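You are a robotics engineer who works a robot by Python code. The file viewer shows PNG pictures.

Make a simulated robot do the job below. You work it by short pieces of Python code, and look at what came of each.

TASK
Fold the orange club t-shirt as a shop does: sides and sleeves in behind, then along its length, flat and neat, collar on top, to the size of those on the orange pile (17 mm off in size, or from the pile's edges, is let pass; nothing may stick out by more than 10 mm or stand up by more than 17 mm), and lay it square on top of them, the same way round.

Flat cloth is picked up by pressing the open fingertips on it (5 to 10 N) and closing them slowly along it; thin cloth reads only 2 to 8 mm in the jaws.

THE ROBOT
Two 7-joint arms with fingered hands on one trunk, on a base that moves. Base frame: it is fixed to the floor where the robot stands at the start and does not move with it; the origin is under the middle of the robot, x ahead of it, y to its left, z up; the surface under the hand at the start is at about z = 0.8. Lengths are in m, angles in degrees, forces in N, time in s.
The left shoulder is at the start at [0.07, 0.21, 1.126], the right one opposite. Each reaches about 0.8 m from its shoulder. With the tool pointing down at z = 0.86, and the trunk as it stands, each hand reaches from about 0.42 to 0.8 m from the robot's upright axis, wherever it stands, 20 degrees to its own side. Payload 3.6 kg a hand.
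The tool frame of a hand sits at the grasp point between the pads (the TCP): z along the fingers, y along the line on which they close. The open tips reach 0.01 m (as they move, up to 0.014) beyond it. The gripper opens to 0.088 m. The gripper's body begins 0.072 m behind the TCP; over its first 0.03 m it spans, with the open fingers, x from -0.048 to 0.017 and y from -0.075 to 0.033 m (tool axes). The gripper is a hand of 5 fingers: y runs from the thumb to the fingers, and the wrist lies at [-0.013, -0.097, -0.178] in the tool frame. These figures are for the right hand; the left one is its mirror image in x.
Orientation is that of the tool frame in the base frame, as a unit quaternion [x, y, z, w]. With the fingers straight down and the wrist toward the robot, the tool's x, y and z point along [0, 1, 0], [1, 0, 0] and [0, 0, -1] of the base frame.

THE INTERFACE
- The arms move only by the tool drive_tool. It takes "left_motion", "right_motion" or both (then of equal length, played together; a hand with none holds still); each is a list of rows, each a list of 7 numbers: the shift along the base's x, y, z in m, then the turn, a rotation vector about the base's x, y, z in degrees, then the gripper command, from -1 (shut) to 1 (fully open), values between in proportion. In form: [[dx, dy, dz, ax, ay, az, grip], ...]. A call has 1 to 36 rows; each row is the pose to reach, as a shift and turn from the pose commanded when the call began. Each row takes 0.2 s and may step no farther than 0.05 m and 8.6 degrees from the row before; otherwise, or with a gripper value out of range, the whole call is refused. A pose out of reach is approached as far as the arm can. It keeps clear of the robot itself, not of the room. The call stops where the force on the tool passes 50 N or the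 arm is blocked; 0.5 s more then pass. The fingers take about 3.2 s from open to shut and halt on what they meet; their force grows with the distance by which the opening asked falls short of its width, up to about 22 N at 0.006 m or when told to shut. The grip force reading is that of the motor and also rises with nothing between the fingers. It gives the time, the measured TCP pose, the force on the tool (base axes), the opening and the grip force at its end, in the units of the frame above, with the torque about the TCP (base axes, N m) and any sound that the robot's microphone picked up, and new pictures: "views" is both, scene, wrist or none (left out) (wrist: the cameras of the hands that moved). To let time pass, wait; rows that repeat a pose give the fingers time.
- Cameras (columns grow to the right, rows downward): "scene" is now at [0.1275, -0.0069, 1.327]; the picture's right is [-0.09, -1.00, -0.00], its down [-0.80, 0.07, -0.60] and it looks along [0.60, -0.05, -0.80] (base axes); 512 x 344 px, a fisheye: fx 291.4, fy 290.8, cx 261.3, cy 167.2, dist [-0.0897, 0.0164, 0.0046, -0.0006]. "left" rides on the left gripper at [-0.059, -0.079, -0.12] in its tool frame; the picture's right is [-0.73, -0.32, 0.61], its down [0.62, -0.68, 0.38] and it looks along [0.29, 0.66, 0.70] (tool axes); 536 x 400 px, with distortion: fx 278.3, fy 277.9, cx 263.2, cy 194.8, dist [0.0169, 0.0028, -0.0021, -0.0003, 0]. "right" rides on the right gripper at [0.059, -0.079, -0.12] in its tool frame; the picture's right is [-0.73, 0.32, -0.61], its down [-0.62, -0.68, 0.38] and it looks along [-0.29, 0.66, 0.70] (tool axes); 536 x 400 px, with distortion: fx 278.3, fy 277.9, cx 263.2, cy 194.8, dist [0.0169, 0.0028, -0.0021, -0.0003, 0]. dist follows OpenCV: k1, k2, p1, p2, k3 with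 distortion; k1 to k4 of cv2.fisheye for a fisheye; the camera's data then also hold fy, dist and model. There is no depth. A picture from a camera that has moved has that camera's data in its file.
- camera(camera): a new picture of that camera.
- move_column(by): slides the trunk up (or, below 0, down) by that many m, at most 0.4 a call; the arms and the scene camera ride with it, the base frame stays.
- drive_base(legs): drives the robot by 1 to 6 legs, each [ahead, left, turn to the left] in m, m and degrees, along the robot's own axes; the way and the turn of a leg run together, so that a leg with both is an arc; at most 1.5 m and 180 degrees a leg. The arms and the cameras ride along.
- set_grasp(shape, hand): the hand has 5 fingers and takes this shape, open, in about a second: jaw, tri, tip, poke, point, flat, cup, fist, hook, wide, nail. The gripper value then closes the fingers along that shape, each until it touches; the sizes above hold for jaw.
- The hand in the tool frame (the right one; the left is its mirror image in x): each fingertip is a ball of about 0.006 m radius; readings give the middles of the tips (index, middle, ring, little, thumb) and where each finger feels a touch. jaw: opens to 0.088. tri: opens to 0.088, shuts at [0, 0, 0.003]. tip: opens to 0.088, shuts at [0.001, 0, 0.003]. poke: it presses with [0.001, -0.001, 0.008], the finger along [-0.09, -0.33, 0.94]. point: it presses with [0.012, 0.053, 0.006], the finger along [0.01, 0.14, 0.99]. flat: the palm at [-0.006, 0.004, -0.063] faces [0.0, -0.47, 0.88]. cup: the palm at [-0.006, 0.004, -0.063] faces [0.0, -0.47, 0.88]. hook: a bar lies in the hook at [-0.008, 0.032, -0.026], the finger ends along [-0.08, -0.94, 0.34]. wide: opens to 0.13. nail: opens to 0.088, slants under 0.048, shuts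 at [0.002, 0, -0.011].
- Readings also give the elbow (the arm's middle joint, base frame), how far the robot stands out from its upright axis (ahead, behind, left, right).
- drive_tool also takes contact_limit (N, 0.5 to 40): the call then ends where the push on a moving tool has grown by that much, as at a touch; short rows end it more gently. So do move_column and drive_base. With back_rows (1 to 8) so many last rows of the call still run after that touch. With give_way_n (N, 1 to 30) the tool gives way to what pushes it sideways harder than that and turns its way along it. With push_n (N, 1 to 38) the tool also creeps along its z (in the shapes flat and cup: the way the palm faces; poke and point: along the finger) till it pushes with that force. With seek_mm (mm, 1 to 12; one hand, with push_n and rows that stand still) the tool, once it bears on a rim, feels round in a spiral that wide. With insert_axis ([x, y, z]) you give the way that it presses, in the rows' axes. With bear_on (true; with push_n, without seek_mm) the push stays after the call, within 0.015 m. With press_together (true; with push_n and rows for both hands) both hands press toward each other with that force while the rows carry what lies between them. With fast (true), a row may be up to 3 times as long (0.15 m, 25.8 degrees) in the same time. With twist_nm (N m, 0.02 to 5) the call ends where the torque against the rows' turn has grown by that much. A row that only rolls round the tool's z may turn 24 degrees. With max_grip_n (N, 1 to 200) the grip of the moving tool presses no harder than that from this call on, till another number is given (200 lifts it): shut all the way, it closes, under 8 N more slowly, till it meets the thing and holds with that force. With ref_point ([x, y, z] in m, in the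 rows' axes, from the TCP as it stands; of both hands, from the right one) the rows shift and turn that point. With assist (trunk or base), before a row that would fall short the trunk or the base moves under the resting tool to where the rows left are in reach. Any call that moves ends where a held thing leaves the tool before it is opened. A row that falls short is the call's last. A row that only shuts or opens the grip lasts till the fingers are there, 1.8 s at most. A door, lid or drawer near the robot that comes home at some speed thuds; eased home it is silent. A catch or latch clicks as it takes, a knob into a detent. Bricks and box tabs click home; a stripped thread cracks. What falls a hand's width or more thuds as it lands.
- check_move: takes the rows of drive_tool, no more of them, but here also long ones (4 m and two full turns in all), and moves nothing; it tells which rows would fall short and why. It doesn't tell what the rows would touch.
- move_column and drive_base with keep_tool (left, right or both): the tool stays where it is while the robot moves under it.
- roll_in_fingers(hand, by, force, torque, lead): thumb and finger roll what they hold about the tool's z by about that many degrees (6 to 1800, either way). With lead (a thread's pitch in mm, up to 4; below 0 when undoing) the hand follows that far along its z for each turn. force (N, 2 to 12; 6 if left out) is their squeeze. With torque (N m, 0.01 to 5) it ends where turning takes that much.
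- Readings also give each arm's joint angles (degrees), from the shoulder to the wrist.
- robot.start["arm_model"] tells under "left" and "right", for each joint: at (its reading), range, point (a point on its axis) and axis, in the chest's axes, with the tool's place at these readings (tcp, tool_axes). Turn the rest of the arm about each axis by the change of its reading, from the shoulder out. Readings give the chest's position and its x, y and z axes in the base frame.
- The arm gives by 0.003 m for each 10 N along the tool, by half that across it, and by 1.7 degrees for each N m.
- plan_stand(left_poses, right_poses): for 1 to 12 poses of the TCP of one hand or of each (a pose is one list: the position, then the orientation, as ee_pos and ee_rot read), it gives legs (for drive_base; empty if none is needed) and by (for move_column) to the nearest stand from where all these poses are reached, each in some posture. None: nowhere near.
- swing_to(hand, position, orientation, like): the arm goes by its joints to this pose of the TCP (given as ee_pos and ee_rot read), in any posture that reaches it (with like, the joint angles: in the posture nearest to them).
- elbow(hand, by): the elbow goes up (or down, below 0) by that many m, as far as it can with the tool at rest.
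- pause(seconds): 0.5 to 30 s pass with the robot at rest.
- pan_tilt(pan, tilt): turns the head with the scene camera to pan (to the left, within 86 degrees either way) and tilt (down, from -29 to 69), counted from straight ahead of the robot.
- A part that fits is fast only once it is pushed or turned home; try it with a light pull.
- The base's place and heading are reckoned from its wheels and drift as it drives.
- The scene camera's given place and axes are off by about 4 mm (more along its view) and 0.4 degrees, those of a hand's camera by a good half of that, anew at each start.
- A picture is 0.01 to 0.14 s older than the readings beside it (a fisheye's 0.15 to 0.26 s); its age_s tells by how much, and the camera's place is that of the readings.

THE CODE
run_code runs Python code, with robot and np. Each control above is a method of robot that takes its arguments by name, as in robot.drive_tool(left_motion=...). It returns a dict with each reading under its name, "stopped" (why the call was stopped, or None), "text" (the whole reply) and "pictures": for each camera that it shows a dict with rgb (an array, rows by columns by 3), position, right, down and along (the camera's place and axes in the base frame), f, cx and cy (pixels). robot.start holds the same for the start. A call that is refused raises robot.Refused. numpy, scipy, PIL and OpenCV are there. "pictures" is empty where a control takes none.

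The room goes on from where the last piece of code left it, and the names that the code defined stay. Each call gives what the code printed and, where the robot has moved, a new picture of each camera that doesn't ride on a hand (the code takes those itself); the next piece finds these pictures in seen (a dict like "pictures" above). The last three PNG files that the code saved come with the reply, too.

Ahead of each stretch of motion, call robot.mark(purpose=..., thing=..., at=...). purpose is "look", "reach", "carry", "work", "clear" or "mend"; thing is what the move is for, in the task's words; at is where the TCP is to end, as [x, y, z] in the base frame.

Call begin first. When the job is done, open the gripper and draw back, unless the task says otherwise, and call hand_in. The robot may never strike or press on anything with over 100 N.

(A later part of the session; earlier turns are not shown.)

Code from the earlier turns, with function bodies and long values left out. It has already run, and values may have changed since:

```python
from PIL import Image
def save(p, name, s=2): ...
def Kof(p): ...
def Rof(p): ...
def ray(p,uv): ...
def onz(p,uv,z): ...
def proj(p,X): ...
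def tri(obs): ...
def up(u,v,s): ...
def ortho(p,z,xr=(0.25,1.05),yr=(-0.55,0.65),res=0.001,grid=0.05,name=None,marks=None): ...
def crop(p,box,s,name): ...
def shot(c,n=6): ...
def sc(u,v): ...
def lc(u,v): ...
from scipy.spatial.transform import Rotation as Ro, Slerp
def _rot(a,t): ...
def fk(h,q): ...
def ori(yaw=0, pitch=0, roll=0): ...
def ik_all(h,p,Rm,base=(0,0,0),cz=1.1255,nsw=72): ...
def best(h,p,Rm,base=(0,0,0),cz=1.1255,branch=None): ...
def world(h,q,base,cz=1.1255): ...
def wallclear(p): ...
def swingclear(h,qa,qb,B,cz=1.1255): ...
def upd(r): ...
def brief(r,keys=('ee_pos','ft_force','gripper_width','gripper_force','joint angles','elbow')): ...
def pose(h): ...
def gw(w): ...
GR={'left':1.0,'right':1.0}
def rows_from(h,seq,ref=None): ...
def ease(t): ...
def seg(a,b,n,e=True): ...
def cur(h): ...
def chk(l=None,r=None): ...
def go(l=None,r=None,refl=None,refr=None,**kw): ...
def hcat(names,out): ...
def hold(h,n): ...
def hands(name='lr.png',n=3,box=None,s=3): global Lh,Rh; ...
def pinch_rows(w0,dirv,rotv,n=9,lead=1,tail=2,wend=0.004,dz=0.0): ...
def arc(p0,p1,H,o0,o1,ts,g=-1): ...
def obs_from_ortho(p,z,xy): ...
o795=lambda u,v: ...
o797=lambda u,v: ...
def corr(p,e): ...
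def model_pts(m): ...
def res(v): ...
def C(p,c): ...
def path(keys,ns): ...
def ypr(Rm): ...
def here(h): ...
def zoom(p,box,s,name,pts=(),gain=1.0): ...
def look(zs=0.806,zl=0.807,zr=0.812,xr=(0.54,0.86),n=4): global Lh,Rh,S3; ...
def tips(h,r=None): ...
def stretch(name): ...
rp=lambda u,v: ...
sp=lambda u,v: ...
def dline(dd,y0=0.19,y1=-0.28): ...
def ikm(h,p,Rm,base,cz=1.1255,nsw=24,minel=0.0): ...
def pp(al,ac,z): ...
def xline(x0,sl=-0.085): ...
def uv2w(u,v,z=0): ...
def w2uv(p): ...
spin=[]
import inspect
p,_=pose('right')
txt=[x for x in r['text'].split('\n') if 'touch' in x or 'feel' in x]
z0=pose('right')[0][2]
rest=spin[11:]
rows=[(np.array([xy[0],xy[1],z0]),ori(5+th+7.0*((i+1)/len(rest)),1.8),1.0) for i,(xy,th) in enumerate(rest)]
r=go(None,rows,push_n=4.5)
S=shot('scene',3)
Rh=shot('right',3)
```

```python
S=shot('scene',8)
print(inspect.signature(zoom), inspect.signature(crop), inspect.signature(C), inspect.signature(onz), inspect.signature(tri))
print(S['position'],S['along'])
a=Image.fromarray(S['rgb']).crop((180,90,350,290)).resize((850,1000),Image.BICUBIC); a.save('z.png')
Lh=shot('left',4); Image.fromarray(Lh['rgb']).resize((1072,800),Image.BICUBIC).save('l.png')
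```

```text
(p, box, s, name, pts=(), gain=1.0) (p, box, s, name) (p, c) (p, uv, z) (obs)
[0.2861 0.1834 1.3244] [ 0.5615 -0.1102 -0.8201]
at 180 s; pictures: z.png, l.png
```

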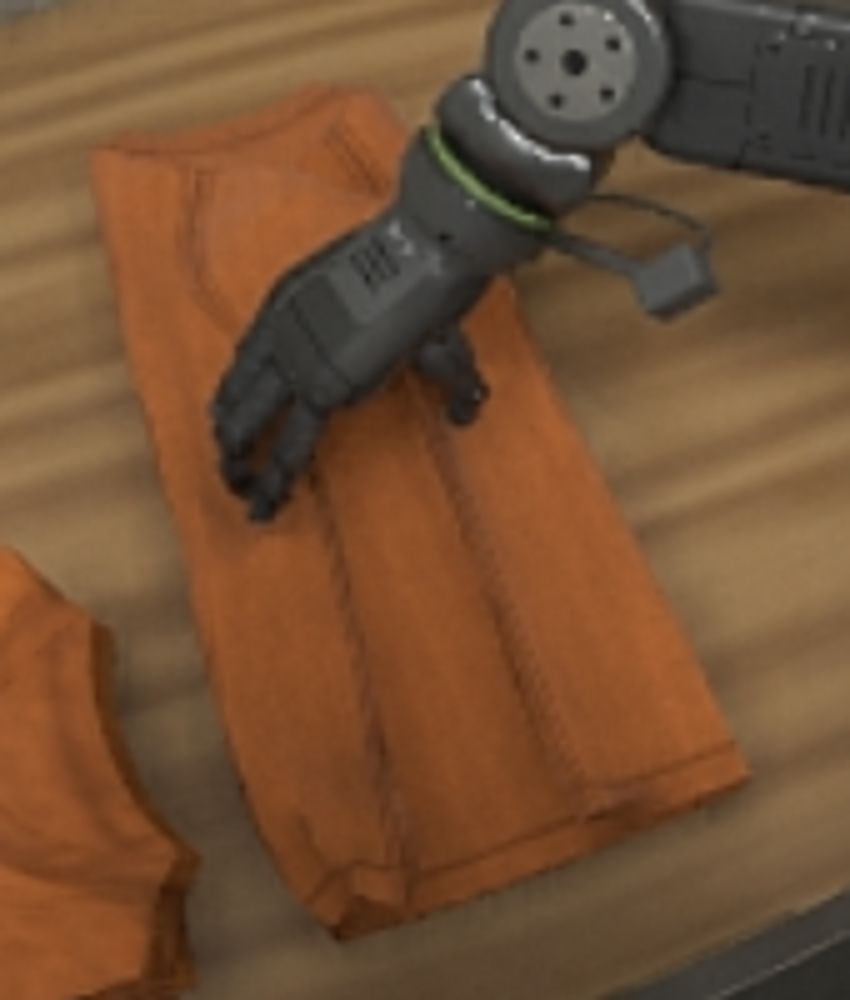

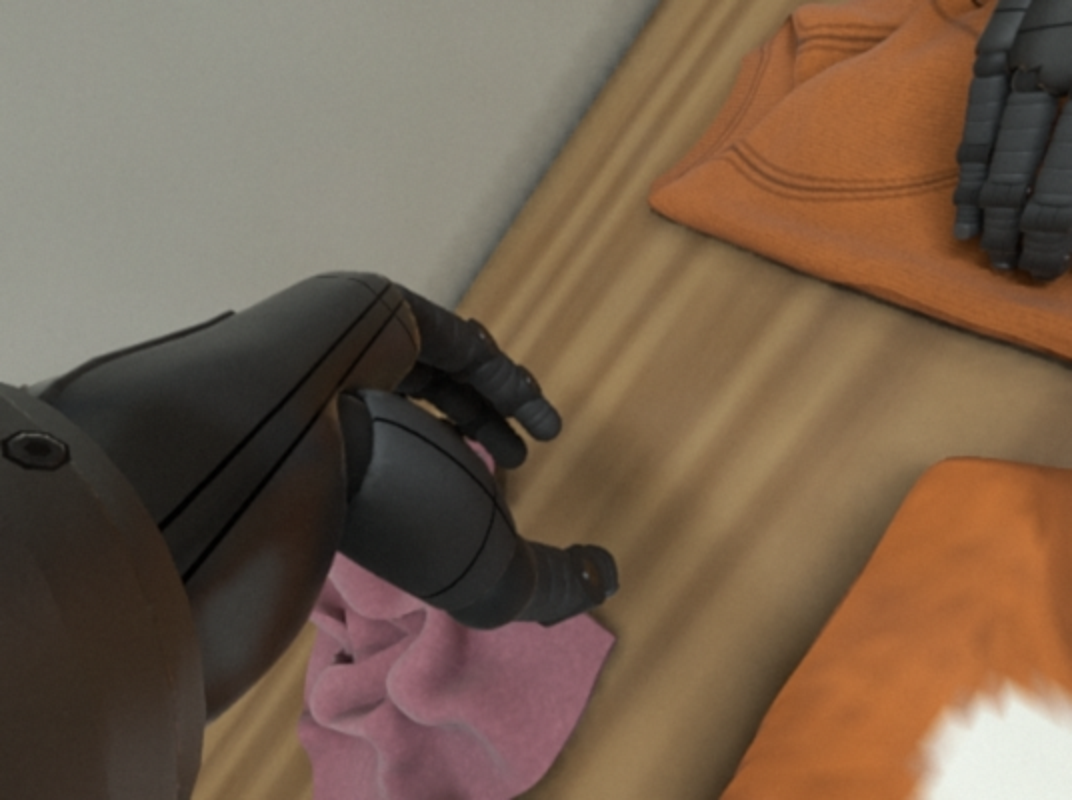

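```python
Sc=C(S,'scene');Lc=C(Lh,'left')
def sp(a,b): return (180+(a+0.5)/5-0.5,90+(b+0.5)/5-0.5)
print('left corner',tri([(Sc,sp(92,153)),(Lc,(324.7,101.2))]))
print('right tip',tri([(Sc,sp(310,84)),(Lc,(396,5))]))
print('seam',tri([(Sc,sp(203,170)),(Lc,(368,72))]))
for n,q in dict(lc=(92,153),rt=(310,84),rs=(378,94),hr=(752,773),hl=(338,940),hl2=(245,795),lm=(165,500),rm=(560,400)).items():
    P=onz(Sc,sp(*q),0.805); print(n,np.round(P,4),np.round(w2uv(P),4))
ortho(Sc,0.805,(0.35,0.9),(-0.05,0.55),0.0006,0.05,'o.png')
```

```text
left corner (array([0.8201, 0.2434, 0.8082]), [0.0001, 0.0001])
right tip (array([0.7866, 0.1318, 0.8578]), [0.0043, 0.0043])
seam (array([0.7898, 0.188 , 0.8129]), [0.0004, 0.0004])
Traceback (most recent call last):
  File "code75", line 8, in <module>
    P=onz(Sc,sp(*q),0.805); print(n,np.round(P,4),np.round(w2uv(P),4))
                                                           ~~~~^^^
  File "code67", line 4, in w2uv
    def w2uv(p): return UV@np.array(p)[:2]
                        ~~^~~~~~~~~~~~~~~~
ValueError: matmul: Input operand 1 has a mismatch in its core dimension 0, with gufunc signature (n?,k),(k,m?)->(n?,m?) (size 1 is different from 2)
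at 180 s; pictures: none, as the robot has not moved
```

```python
for n,q in dict(lc=(92,153),rt=(310,84),rs=(378,94),hr=(752,773),hl=(338,940),hl2=(245,795),lm=(165,500),rm=(560,400)).items():
    P=np.ravel(onz(Sc,sp(*q),0.805)); print(n,np.round(P,4),np.round(w2uv(P),4))
ortho(Sc,0.805,(0.35,0.9),(-0.05,0.55),0.0006,0.05,'o.png')
crop(Lh,(300,0,536,190),4,'l.png')
```

```text
lc [0.8232 0.2437 0.805 ] [0.855  0.0777]
rt [0.8496 0.126  0.805 ] [ 0.8579 -0.043 ]
rs [0.8347 0.0922 0.805 ] [ 0.8366 -0.0731]
hr [0.4422 0.0175 0.805 ] [ 0.4371 -0.0695]
hl [0.4104 0.1859 0.805 ] [0.4388 0.1018]
hl2 [0.4738 0.2103 0.805 ] [0.5059 0.1134]
lm [0.6102 0.225  0.805 ] [0.6425 0.101 ]
rm [0.6282 0.049  0.805 ] [ 0.6256 -0.0751]
at 180 s; pictures: o.png, l.png
```

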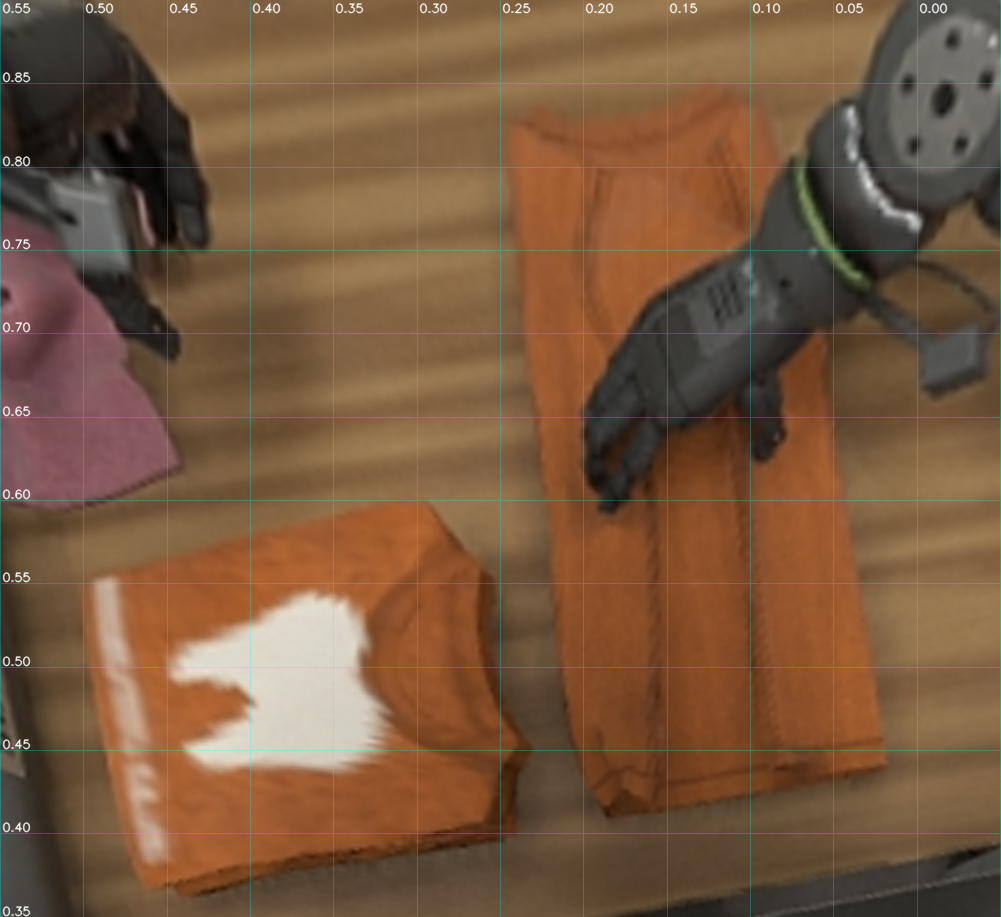

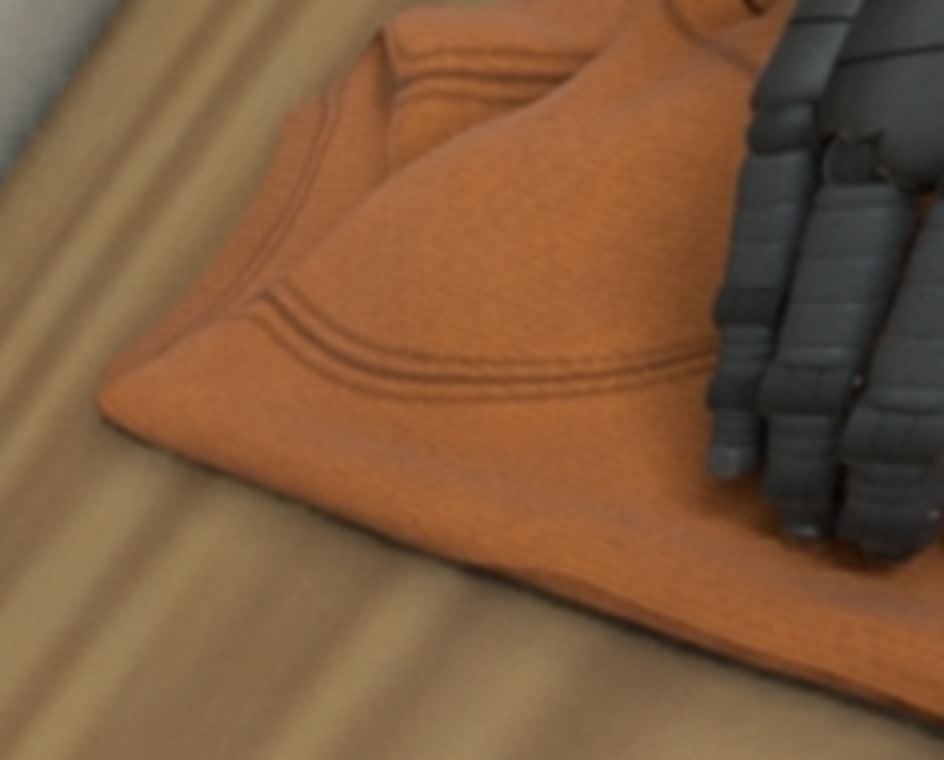

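```python
p,_=pose('right')
Pend=uv2w(0.805,-0.088,0.842)
keys=[(p,(107,1.8),1.0),(p,(101,1.8),1.0)]
rr=path(keys,[3])
keys=[(p,(101,1.8),1.0),(p+np.array([0.002,-0.001,0.028]),(100,1),1.0),((p+Pend)/2+np.array([0,0,0.04]),(97,-1),0.65),(Pend,(93,-4),gw(0.05))]
rr+=path(keys,[3,4,5])
print(chk(None,rr))
for k in (3,8,14):
    m,q,e=ikm('right',rr[k][0],rr[k][1],(0.165,0.1875,10.7));print(m,np.round(q),np.round(e,3),wallclear(e))
robot.mark(purpose="mend",thing="orange club t-shirt",at=[float(x) for x in Pend])
r=go(None,rr); brief(r)
S=shot('scene',6);Sc=C(S,'scene')
ortho(Sc,0.807,(0.35,0.9),(-0.05,0.55),0.0006,0.05,'o.png',marks=[[t] for t in tips('right')])
Rh=shot('right',3); Image.fromarray(Rh['rgb']).resize((1072,800),Image.BICUBIC).save('r.png')
Lh=shot('left',4); crop(Lh,(300,0,536,190),4,'l.png')
```

```text
every row is in reach
right fingertips at the last pose, as now bent (base frame): [[0.799, 0.121, 0.835], [0.813, 0.122, 0.834], [0.827, 0.122, 0.837], [0.84, 0.122, 0.853], [0.808, 0.024, 0.843]]
31.74496509580183 [ 72.  56. -91. 108. 104. -49. -50.] [ 0.497 -0.205  1.064] 0.17291119565113858
29.846291829861784 [  99.   50. -117.   95.  129.  -47.  -63.] [ 0.523 -0.182  1.144] 0.19045607657835967
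19.18633446344066 [  90.   35. -115.   52.  141.  -62.  -82.] [ 0.561 -0.107  1.114] 0.25616960191570143
t 185.6 stopped None base [0.1598, 0.1865, 10.7] chest [0.166, 0.188, 1.1258]
  left ee_pos=[0.5999, 0.3704, 0.9602] ft_force=[0.6, 0.2, 0.3] gripper_width=0.035 gripper_force=0.0 joint angles=[120.0, 44.0, -120.7, 128.6, 63.5, -54.3, 74.5] elbow=[0.365, 0.639, 1.232]
  right ee_pos=[0.8065, 0.0718, 0.8412] ft_force=[-0.7, -0.3, 0.4] gripper_width=0.0456 gripper_force=0.1 joint angles=[71.6, 36.8, -72.1, 54.2, 105.6, -74.6, -71.7] elbow=[0.549, -0.117, 1.052]
  > right joints allow a turn about the tool's z of: [170.0, -10.0]
at 186 s; pictures: scene, o.png, r.png, l.png
```

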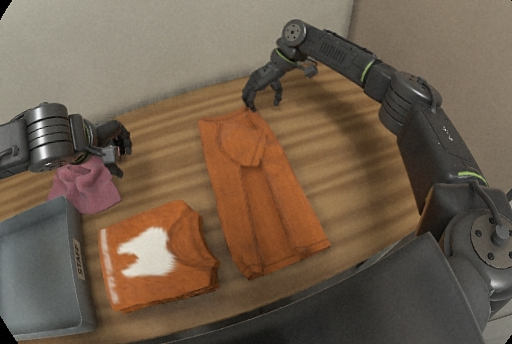

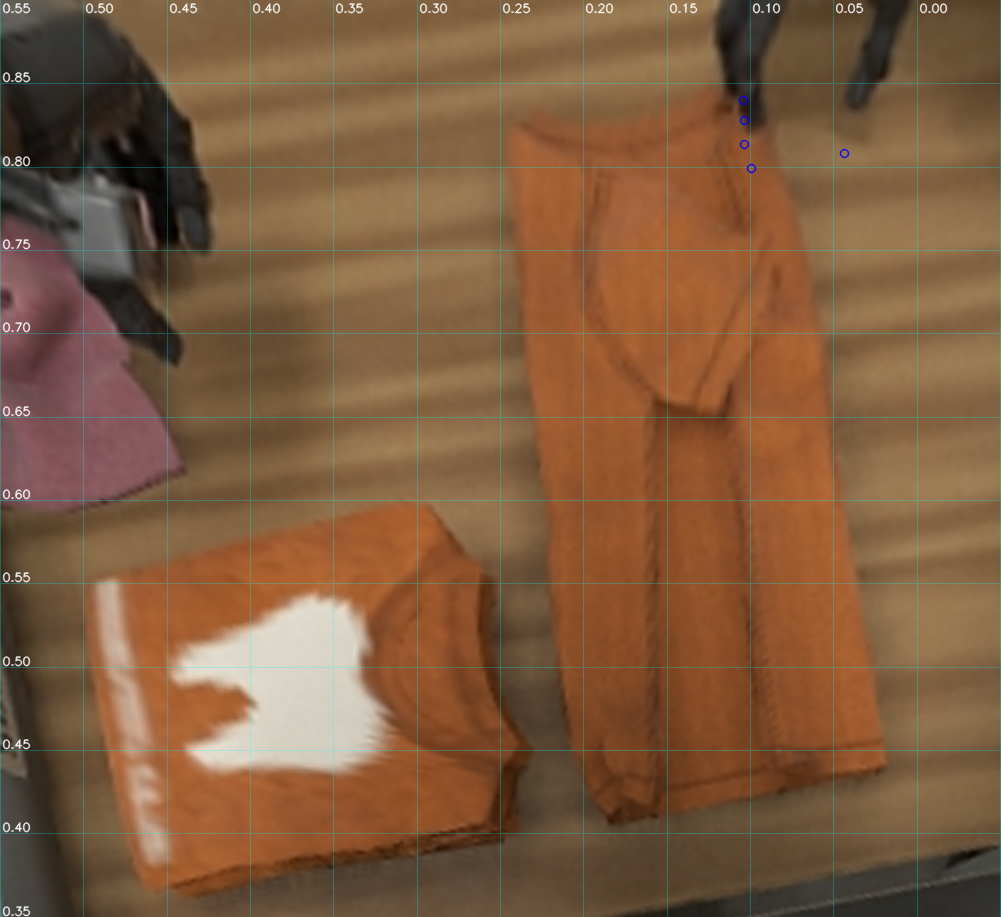

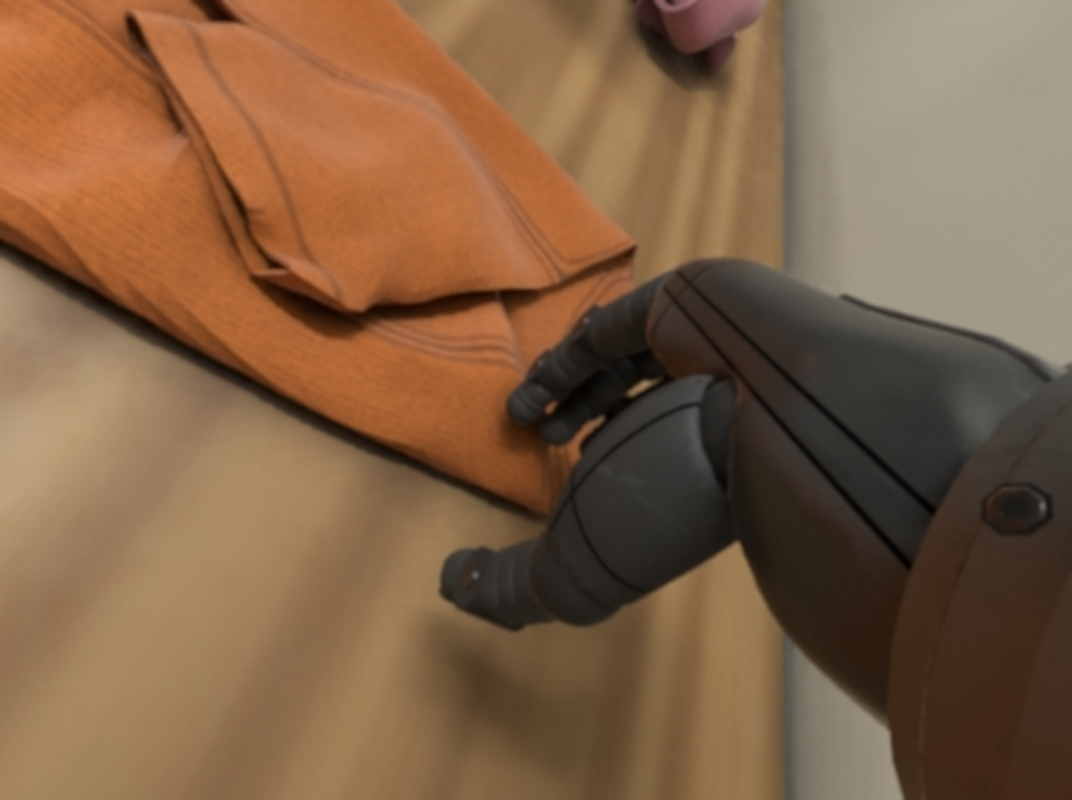

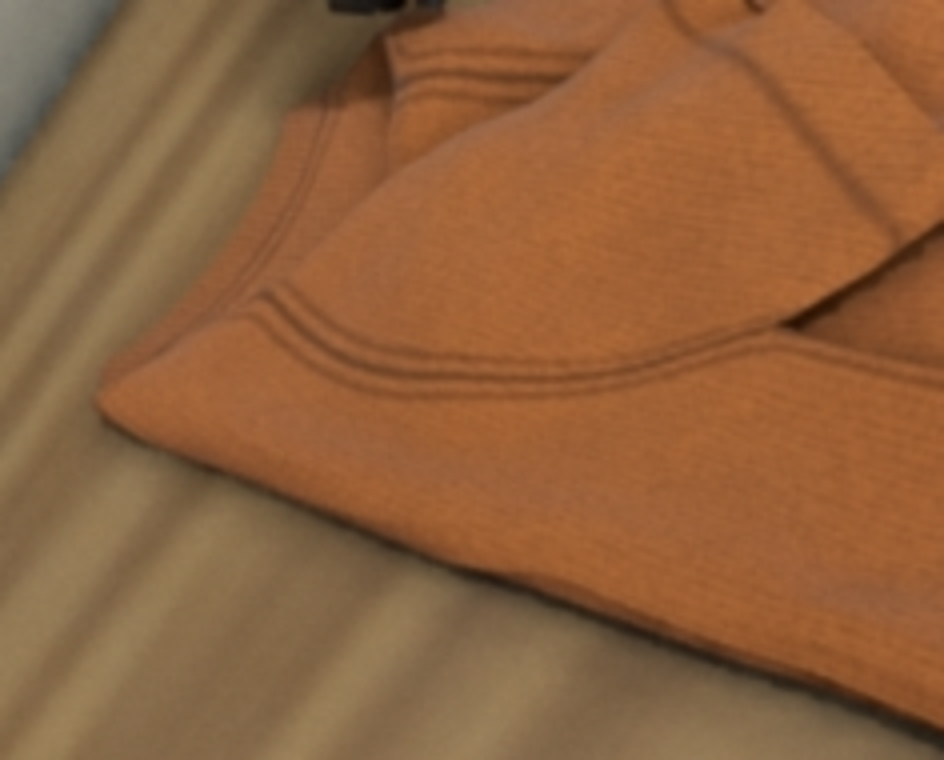

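```python
Rc=C(Rh,'right');Lc=C(Lh,'left')
def lp(a,b): return (300+(a+0.5)/4-0.5,(b+0.5)/4-0.5)
def rp(a,b): return ((a+0.5)/2-0.5,(b+0.5)/2-0.5)
def T(n,obs):
    P,res=tri(obs);print(n,np.round(P,4),'uv',np.round(w2uv(P),4),res);return P
T('left corner',[(Lc,lp(97,402)),(Rc,rp(635,247))])
T('left armhole top',[(Lc,lp(262,296)),(Rc,rp(562,278))])
T('right armhole top',[(Lc,lp(394,88)),(Rc,rp(522,366))])
T('left armpit',[(Lc,lp(785,328)),(Rc,rp(240,22))])
T('cuff low seam',[(Lc,lp(905,246)),(Rc,rp(190,22))])
for n,q,z in (('right corner',(548,515),0.803),('right edge1',(400,452),0.805),('right edge2',(200,345),0.805),('right edge3',(10,243),0.805),('left edge1',(500,110),0.806),('left edge2',(400,8),0.806),('cuff tip',(355,310),0.82),('cuff 2',(255,275),0.82)):
    P=np.ravel(onz(Rc,rp(*q),z));print(n,np.round(P,4),np.round(w2uv(P),4))
ortho(Rc,0.807,(0.6,0.9),(0.0,0.3),0.0004,0.025,'ro.png')
ortho(Lc,0.807,(0.6,0.9),(0.0,0.3),0.0004,0.025,'lo.png')
crop(Sc,(185,95,300,200),8,'z.png')
```

```text
left corner [0.815  0.2446 0.8143] uv [0.8471 0.0801] [0.0008, 0.0008]
left armhole top [0.7926 0.1903 0.8109] uv [0.8145 0.0313] [0.0006, 0.0006]
right armhole top [0.7952 0.1257 0.8238] uv [ 0.8044 -0.0326] [0.0013, 0.0013]
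left armpit [0.6528 0.1585 0.815 ] uv [0.6712 0.0275] [0.0022, 0.0022]
cuff low seam [0.6477 0.1385 0.8178] uv [0.6623 0.0089] [0.0006, 0.0006]
right corner [0.8401 0.0977 0.803 ] [ 0.8429 -0.0689]
right edge1 [0.7805 0.0784 0.805 ] [ 0.7807 -0.0761]
right edge2 [0.7178 0.0654 0.805 ] [ 0.7167 -0.0766]
right edge3 [0.6732 0.0563 0.805 ] [ 0.6712 -0.0767]
left edge1 [0.722  0.2492 0.806 ] [0.7568 0.1029]
left edge2 [0.6631 0.2445 0.806 ] [0.6982 0.1098]
cuff tip [0.7407 0.0981 0.82  ] [ 0.7456 -0.049 ]
cuff 2 [0.7157 0.0848 0.82  ] [ 0.7184 -0.0571]
at 186 s; pictures: ro.png, lo.png, z.png
```

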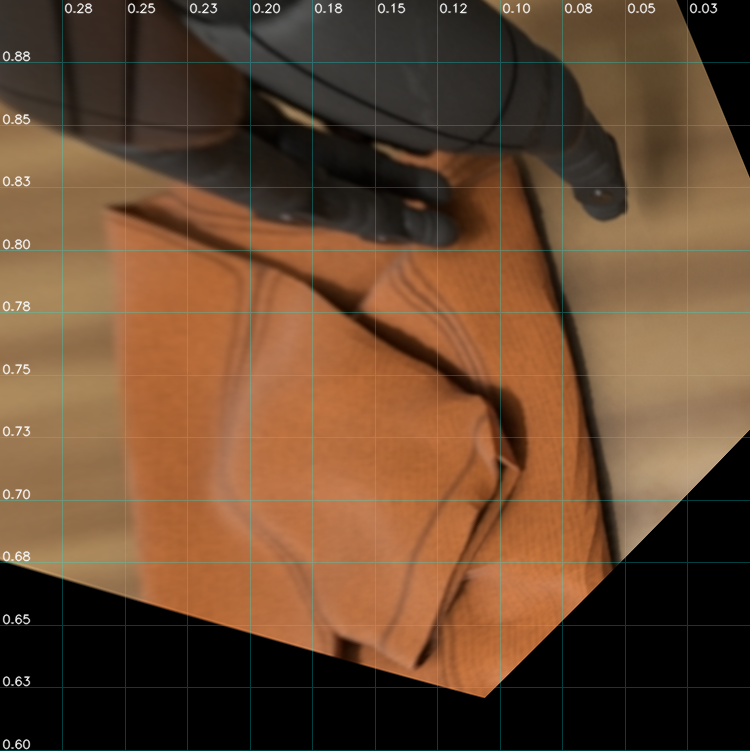

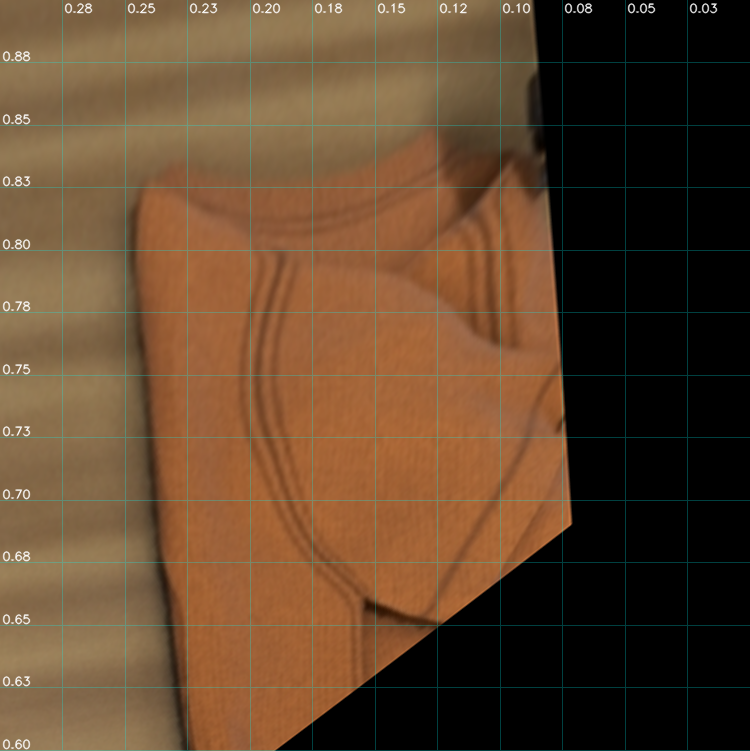

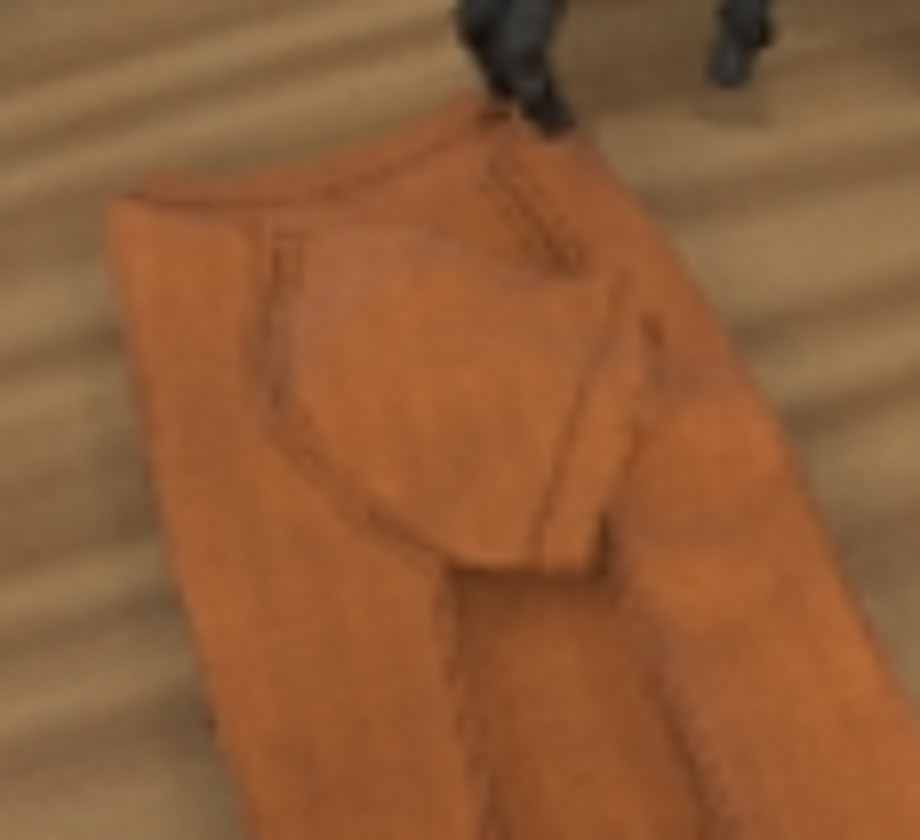

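```python
pl,_=pose('left');pr,_=pose('right')
PL=uv2w(0.773,0.034,0.830)
l=path([(pl,(10,0),GR['left']),((pl+PL)/2+np.array([0.01,-0.01,0.0]),(7,-5),gw(0.034)),(PL+np.array([0,0.003,0.02]),(5,-9),gw(0.034)),(PL,(5,-10),gw(0.034))],[5,5,2])
print(np.round(Ro.from_matrix(pose('left')[1]@ori(10,0).T).as_rotvec(degrees=True),1))
PR=uv2w(0.803,-0.085,0.8150)
rr=path([(pr,(93,-4),GR['right']),(PR+np.array([0,0,0.004]),(93,-4),gw(0.046)),(PR,(93,-4),gw(0.046))],[9,3])
print(chk(l,rr))
```

```text
[  0.2   0.  -19.9]
every row is in reach
left fingertips at the last pose, as now bent (base frame): [[0.775, 0.182, 0.823], [0.773, 0.196, 0.822], [0.773, 0.21, 0.825], [0.775, 0.223, 0.835], [0.726, 0.183, 0.831]]
right fingertips at the last pose, as now bent (base frame): [[0.798, 0.102, 0.808], [0.812, 0.105, 0.809], [0.826, 0.106, 0.812], [0.838, 0.106, 0.821], [0.806, 0.046, 0.813]]
at 186 s; pictures: scene
```

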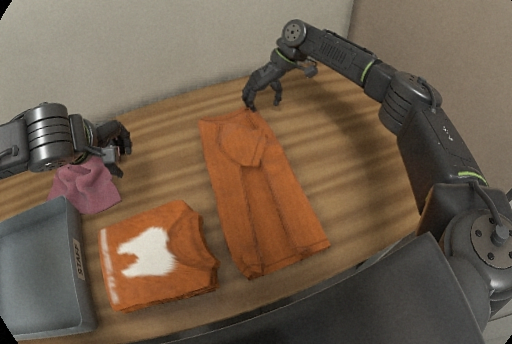

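```python
l=path([(pl,(-10,0),GR['left']),((pl+PL)/2+np.array([0.01,-0.01,0.0]),(-2,-5),gw(0.034)),(PL+np.array([0,0.003,0.02]),(3,-9),gw(0.034)),(PL,(3,-10),gw(0.034))],[5,5,2])
PR=uv2w(0.803,-0.085,0.8155)
rr=path([(pr,(93,-4),GR['right']),(PR+np.array([0,0,0.004]),(93,-4),gw(0.046)),(PR,(93,-4),gw(0.046))],[9,3])
robot.mark(purpose="mend",thing="orange club t-shirt",at=[float(x) for x in PL])
r=go(l,rr); brief(r)
print(tips('left'),tips('right'))
hands('lr.png',3,(100,60,500,400),2)
S=shot('scene',4);Sc=C(S,'scene');crop(Sc,(160,60,330,220),6,'z.png')
```

```text
t 188.7 stopped None base [0.1598, 0.1865, 10.7] chest [0.1665, 0.187, 1.1245]
  left ee_pos=[0.7517, 0.185, 0.8301] ft_force=[0.3, -0.1, 0.0] gripper_width=0.0336 gripper_force=0.1 joint angles=[87.3, -5.6, -107.2, 60.7, 70.2, -61.4, 67.7] elbow=[0.499, 0.408, 1.102]
  right ee_pos=[0.8044, 0.0735, 0.8157] ft_force=[0.4, -0.2, 2.6] gripper_width=0.046 gripper_force=0.1 joint angles=[69.6, 36.1, -73.0, 53.3, 105.7, -72.1, -73.3] elbow=[0.547, -0.114, 1.041]
  > left joints allow a turn about the tool's z of: [70.0, -30.0]
  > right joints allow a turn about the tool's z of: [90.0, -10.0]
[[0.7739 0.1807 0.823 ]
 [0.7728 0.1948 0.8222]
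 [0.7735 0.209  0.8256]
 [0.7761 0.222  0.8358]
 [0.7272 0.1831 0.8312]] [[0.7974 0.1013 0.8098]
 [0.8121 0.1026 0.8107]
 [0.826  0.1048 0.8132]
 [0.8394 0.1069 0.8232]
 [0.8062 0.0438 0.8139]]
at 189 s; pictures: scene, lr.png, z.png
```

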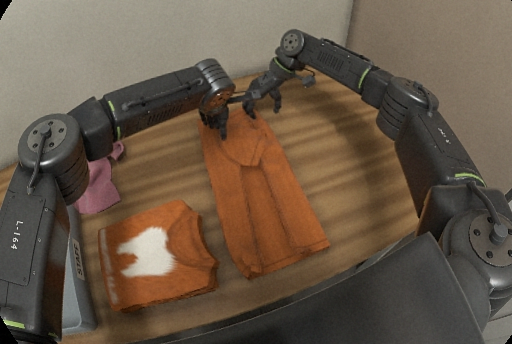

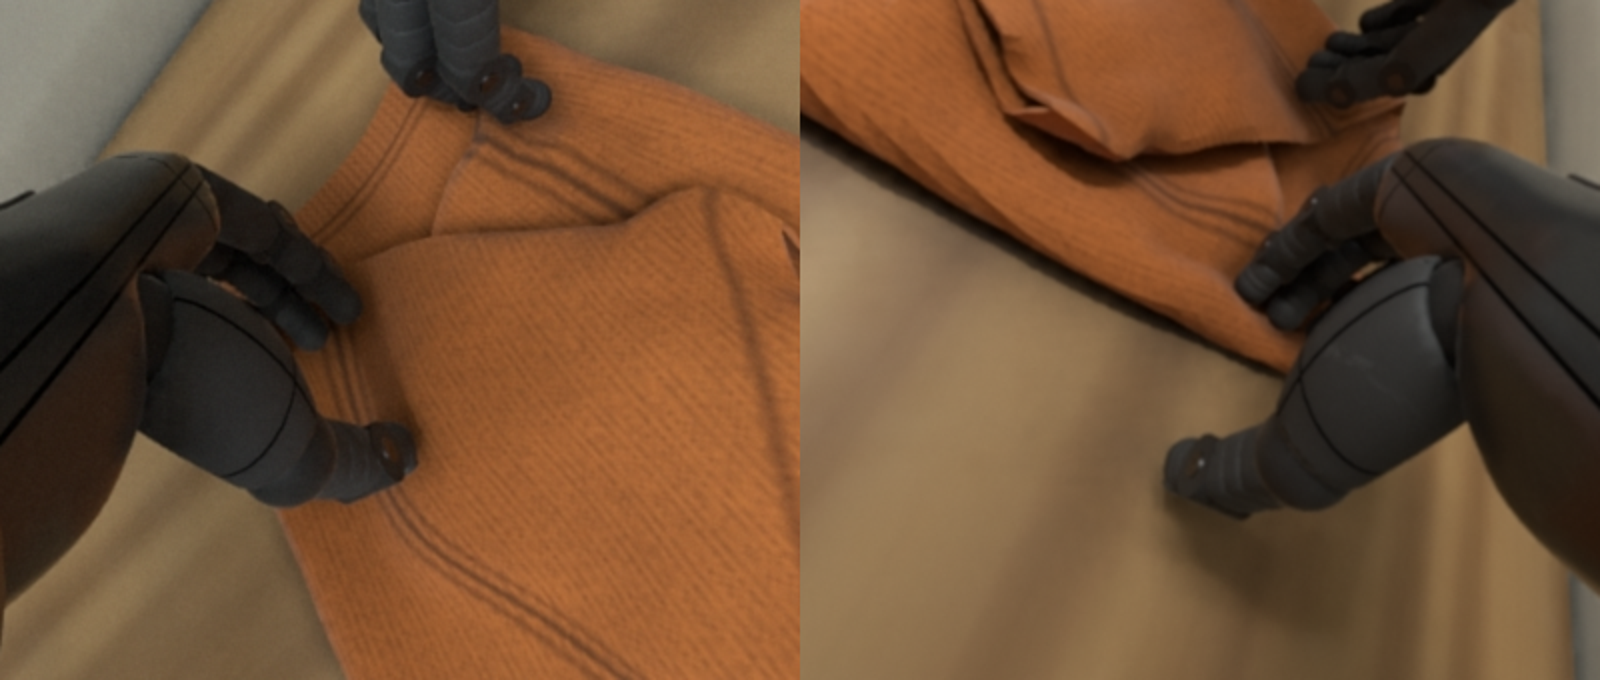

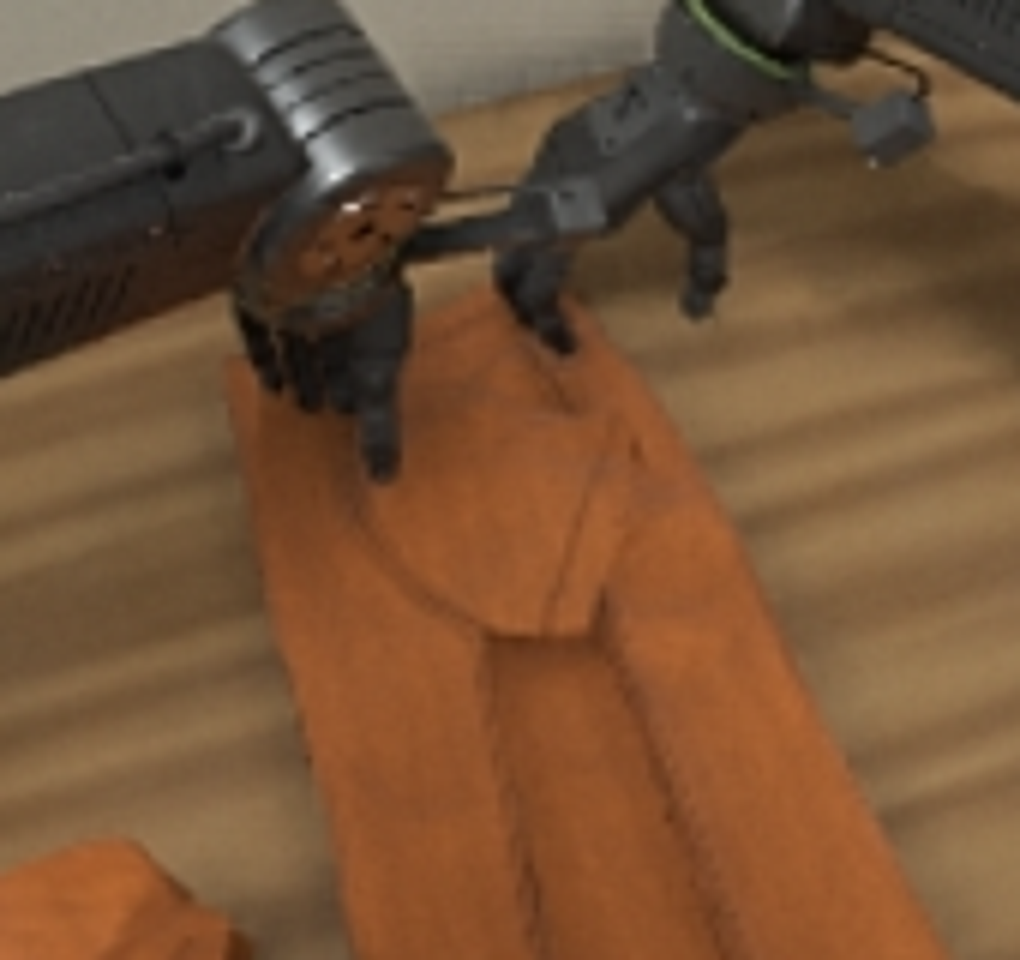

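```python
pl,_=pose('left');pr,Rr=pose('right')
eu=np.array([0.9806,0.196,0]);ev=np.array([-0.196,0.9806,0]);ez=np.array([0,0,1.0])
A=pl+0.003*eu-0.0117*ez
d=0.010*eu+0.032*ev
l=path([(pl,(3,-10),GR['left']),(A,(3,-10),GR['left'])],[3])+path([(A,(3,-10),GR['left']),(A+0.5*d,(7,-10),GR['left'])],[4])
rr=[(pr-0.0015*ez,Rr,GR['right'])]*7
robot.mark(purpose="mend",thing="orange club t-shirt",at=[float(x) for x in A+d])
r=go(l,rr); brief(r)
print(tips('left'),tips('right'))
hands('lr.png',2,(100,60,500,400),2)
S=shot('scene',3);Sc=C(S,'scene');crop(Sc,(160,60,330,220),6,'z.png')
```

```text
t 190.7 stopped None base [0.1598, 0.1865, 10.7] chest [0.166, 0.187, 1.1258]
  left ee_pos=[0.756, 0.2016, 0.8185] ft_force=[0.5, -0.9, 0.2] gripper_width=0.0338 gripper_force=0.0 joint angles=[80.0, -2.9, -97.2, 60.3, 59.2, -67.0, 68.1] elbow=[0.494, 0.42, 1.069]
  right ee_pos=[0.8046, 0.0734, 0.815] ft_force=[0.2, -0.5, 4.7] gripper_width=0.0464 gripper_force=0.0 joint angles=[69.4, 35.9, -72.8, 52.8, 105.8, -72.0, -73.7] elbow=[0.547, -0.113, 1.041]
  > left joints allow a turn about the tool's z of: [80.0, -40.0]
  > right joints allow a turn about the tool's z of: [100.0, -10.0]
[[0.7778 0.1996 0.8114]
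 [0.777  0.2136 0.8123]
 [0.7759 0.2271 0.8139]
 [0.7775 0.2404 0.824 ]
 [0.7317 0.1978 0.8195]] [[0.7985 0.1026 0.8101]
 [0.8124 0.1025 0.8102]
 [0.8263 0.1046 0.8126]
 [0.8397 0.1067 0.8226]
 [0.8064 0.0437 0.8131]]
at 191 s; pictures: scene, lr.png, z.png
```

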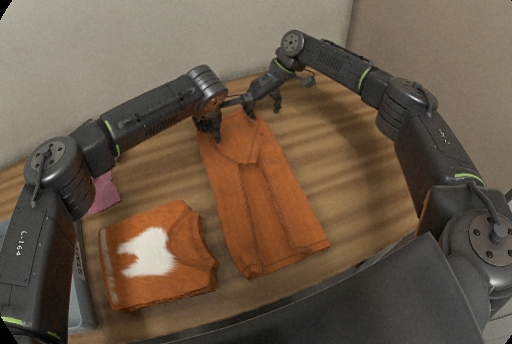

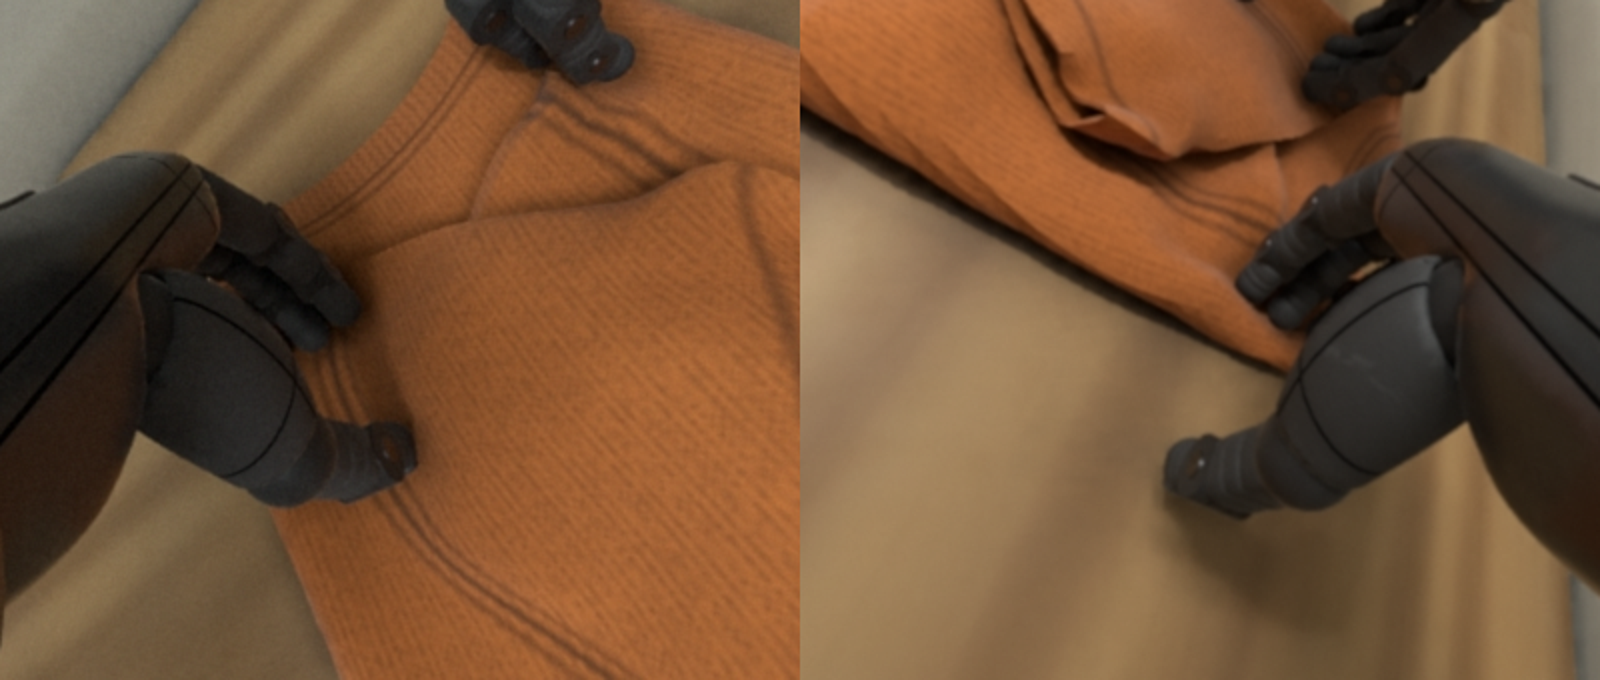

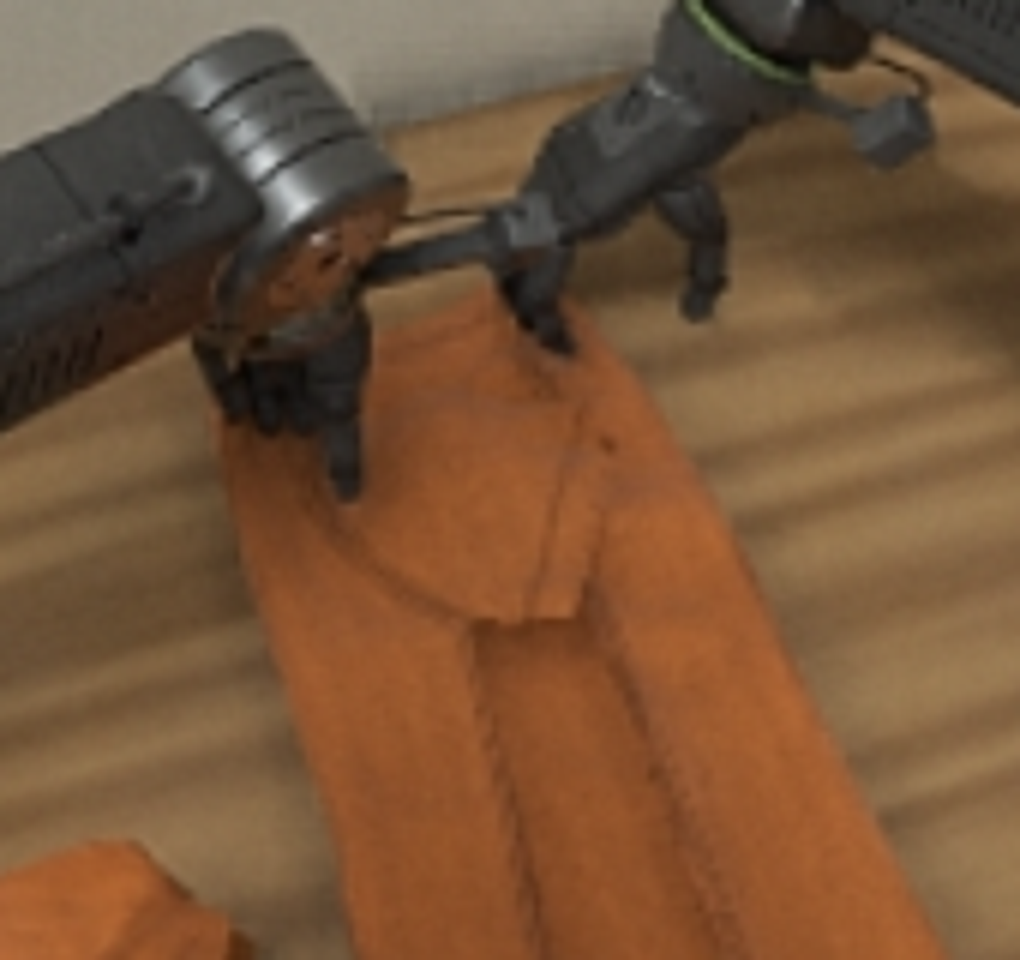

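```python
pl,_=pose('left')
l=path([(pl,(7,-10),GR['left']),(pl+0.5*d-0.0003*ez,(11,-10),GR['left'])],[4])
r=go(l,None); brief(r)
print(tips('left'),tips('right'))
hands('lr.png',2,(100,60,500,400),2)
S=shot('scene',4);Sc=C(S,'scene');crop(Sc,(160,60,330,220),6,'z.png')
ortho(Sc,0.807,(0.55,0.9),(0.0,0.35),0.0004,0.025,'o.png')
```

```text
t 192.1 stopped None base [0.1598, 0.1865, 10.7] chest [0.1657, 0.1869, 1.1259]
  left ee_pos=[0.7581, 0.2182, 0.818] ft_force=[0.2, -1.3, 2.0] gripper_width=0.0326 gripper_force=0.0 joint angles=[80.0, -1.4, -97.2, 61.1, 58.3, -68.6, 71.4] elbow=[0.494, 0.428, 1.069]
  right ee_pos=[0.8043, 0.0731, 0.8151] ft_force=[-0.2, -0.7, 4.4] gripper_width=0.0468 gripper_force=0.0 joint angles=[69.4, 35.9, -72.8, 52.8, 105.8, -72.0, -73.7] elbow=[0.547, -0.113, 1.041]
  > left joints allow a turn about the tool's z of: [80.0, -40.0]
[[0.7809 0.2173 0.81  ]
 [0.7781 0.2318 0.8119]
 [0.7761 0.2451 0.8136]
 [0.7767 0.2584 0.8238]
 [0.7341 0.2126 0.819 ]] [[0.7974 0.1014 0.8102]
 [0.8121 0.1022 0.8103]
 [0.826  0.1043 0.8127]
 [0.8394 0.1064 0.8227]
 [0.8061 0.0434 0.8132]]
at 192 s; pictures: scene, lr.png, z.png, o.png
```

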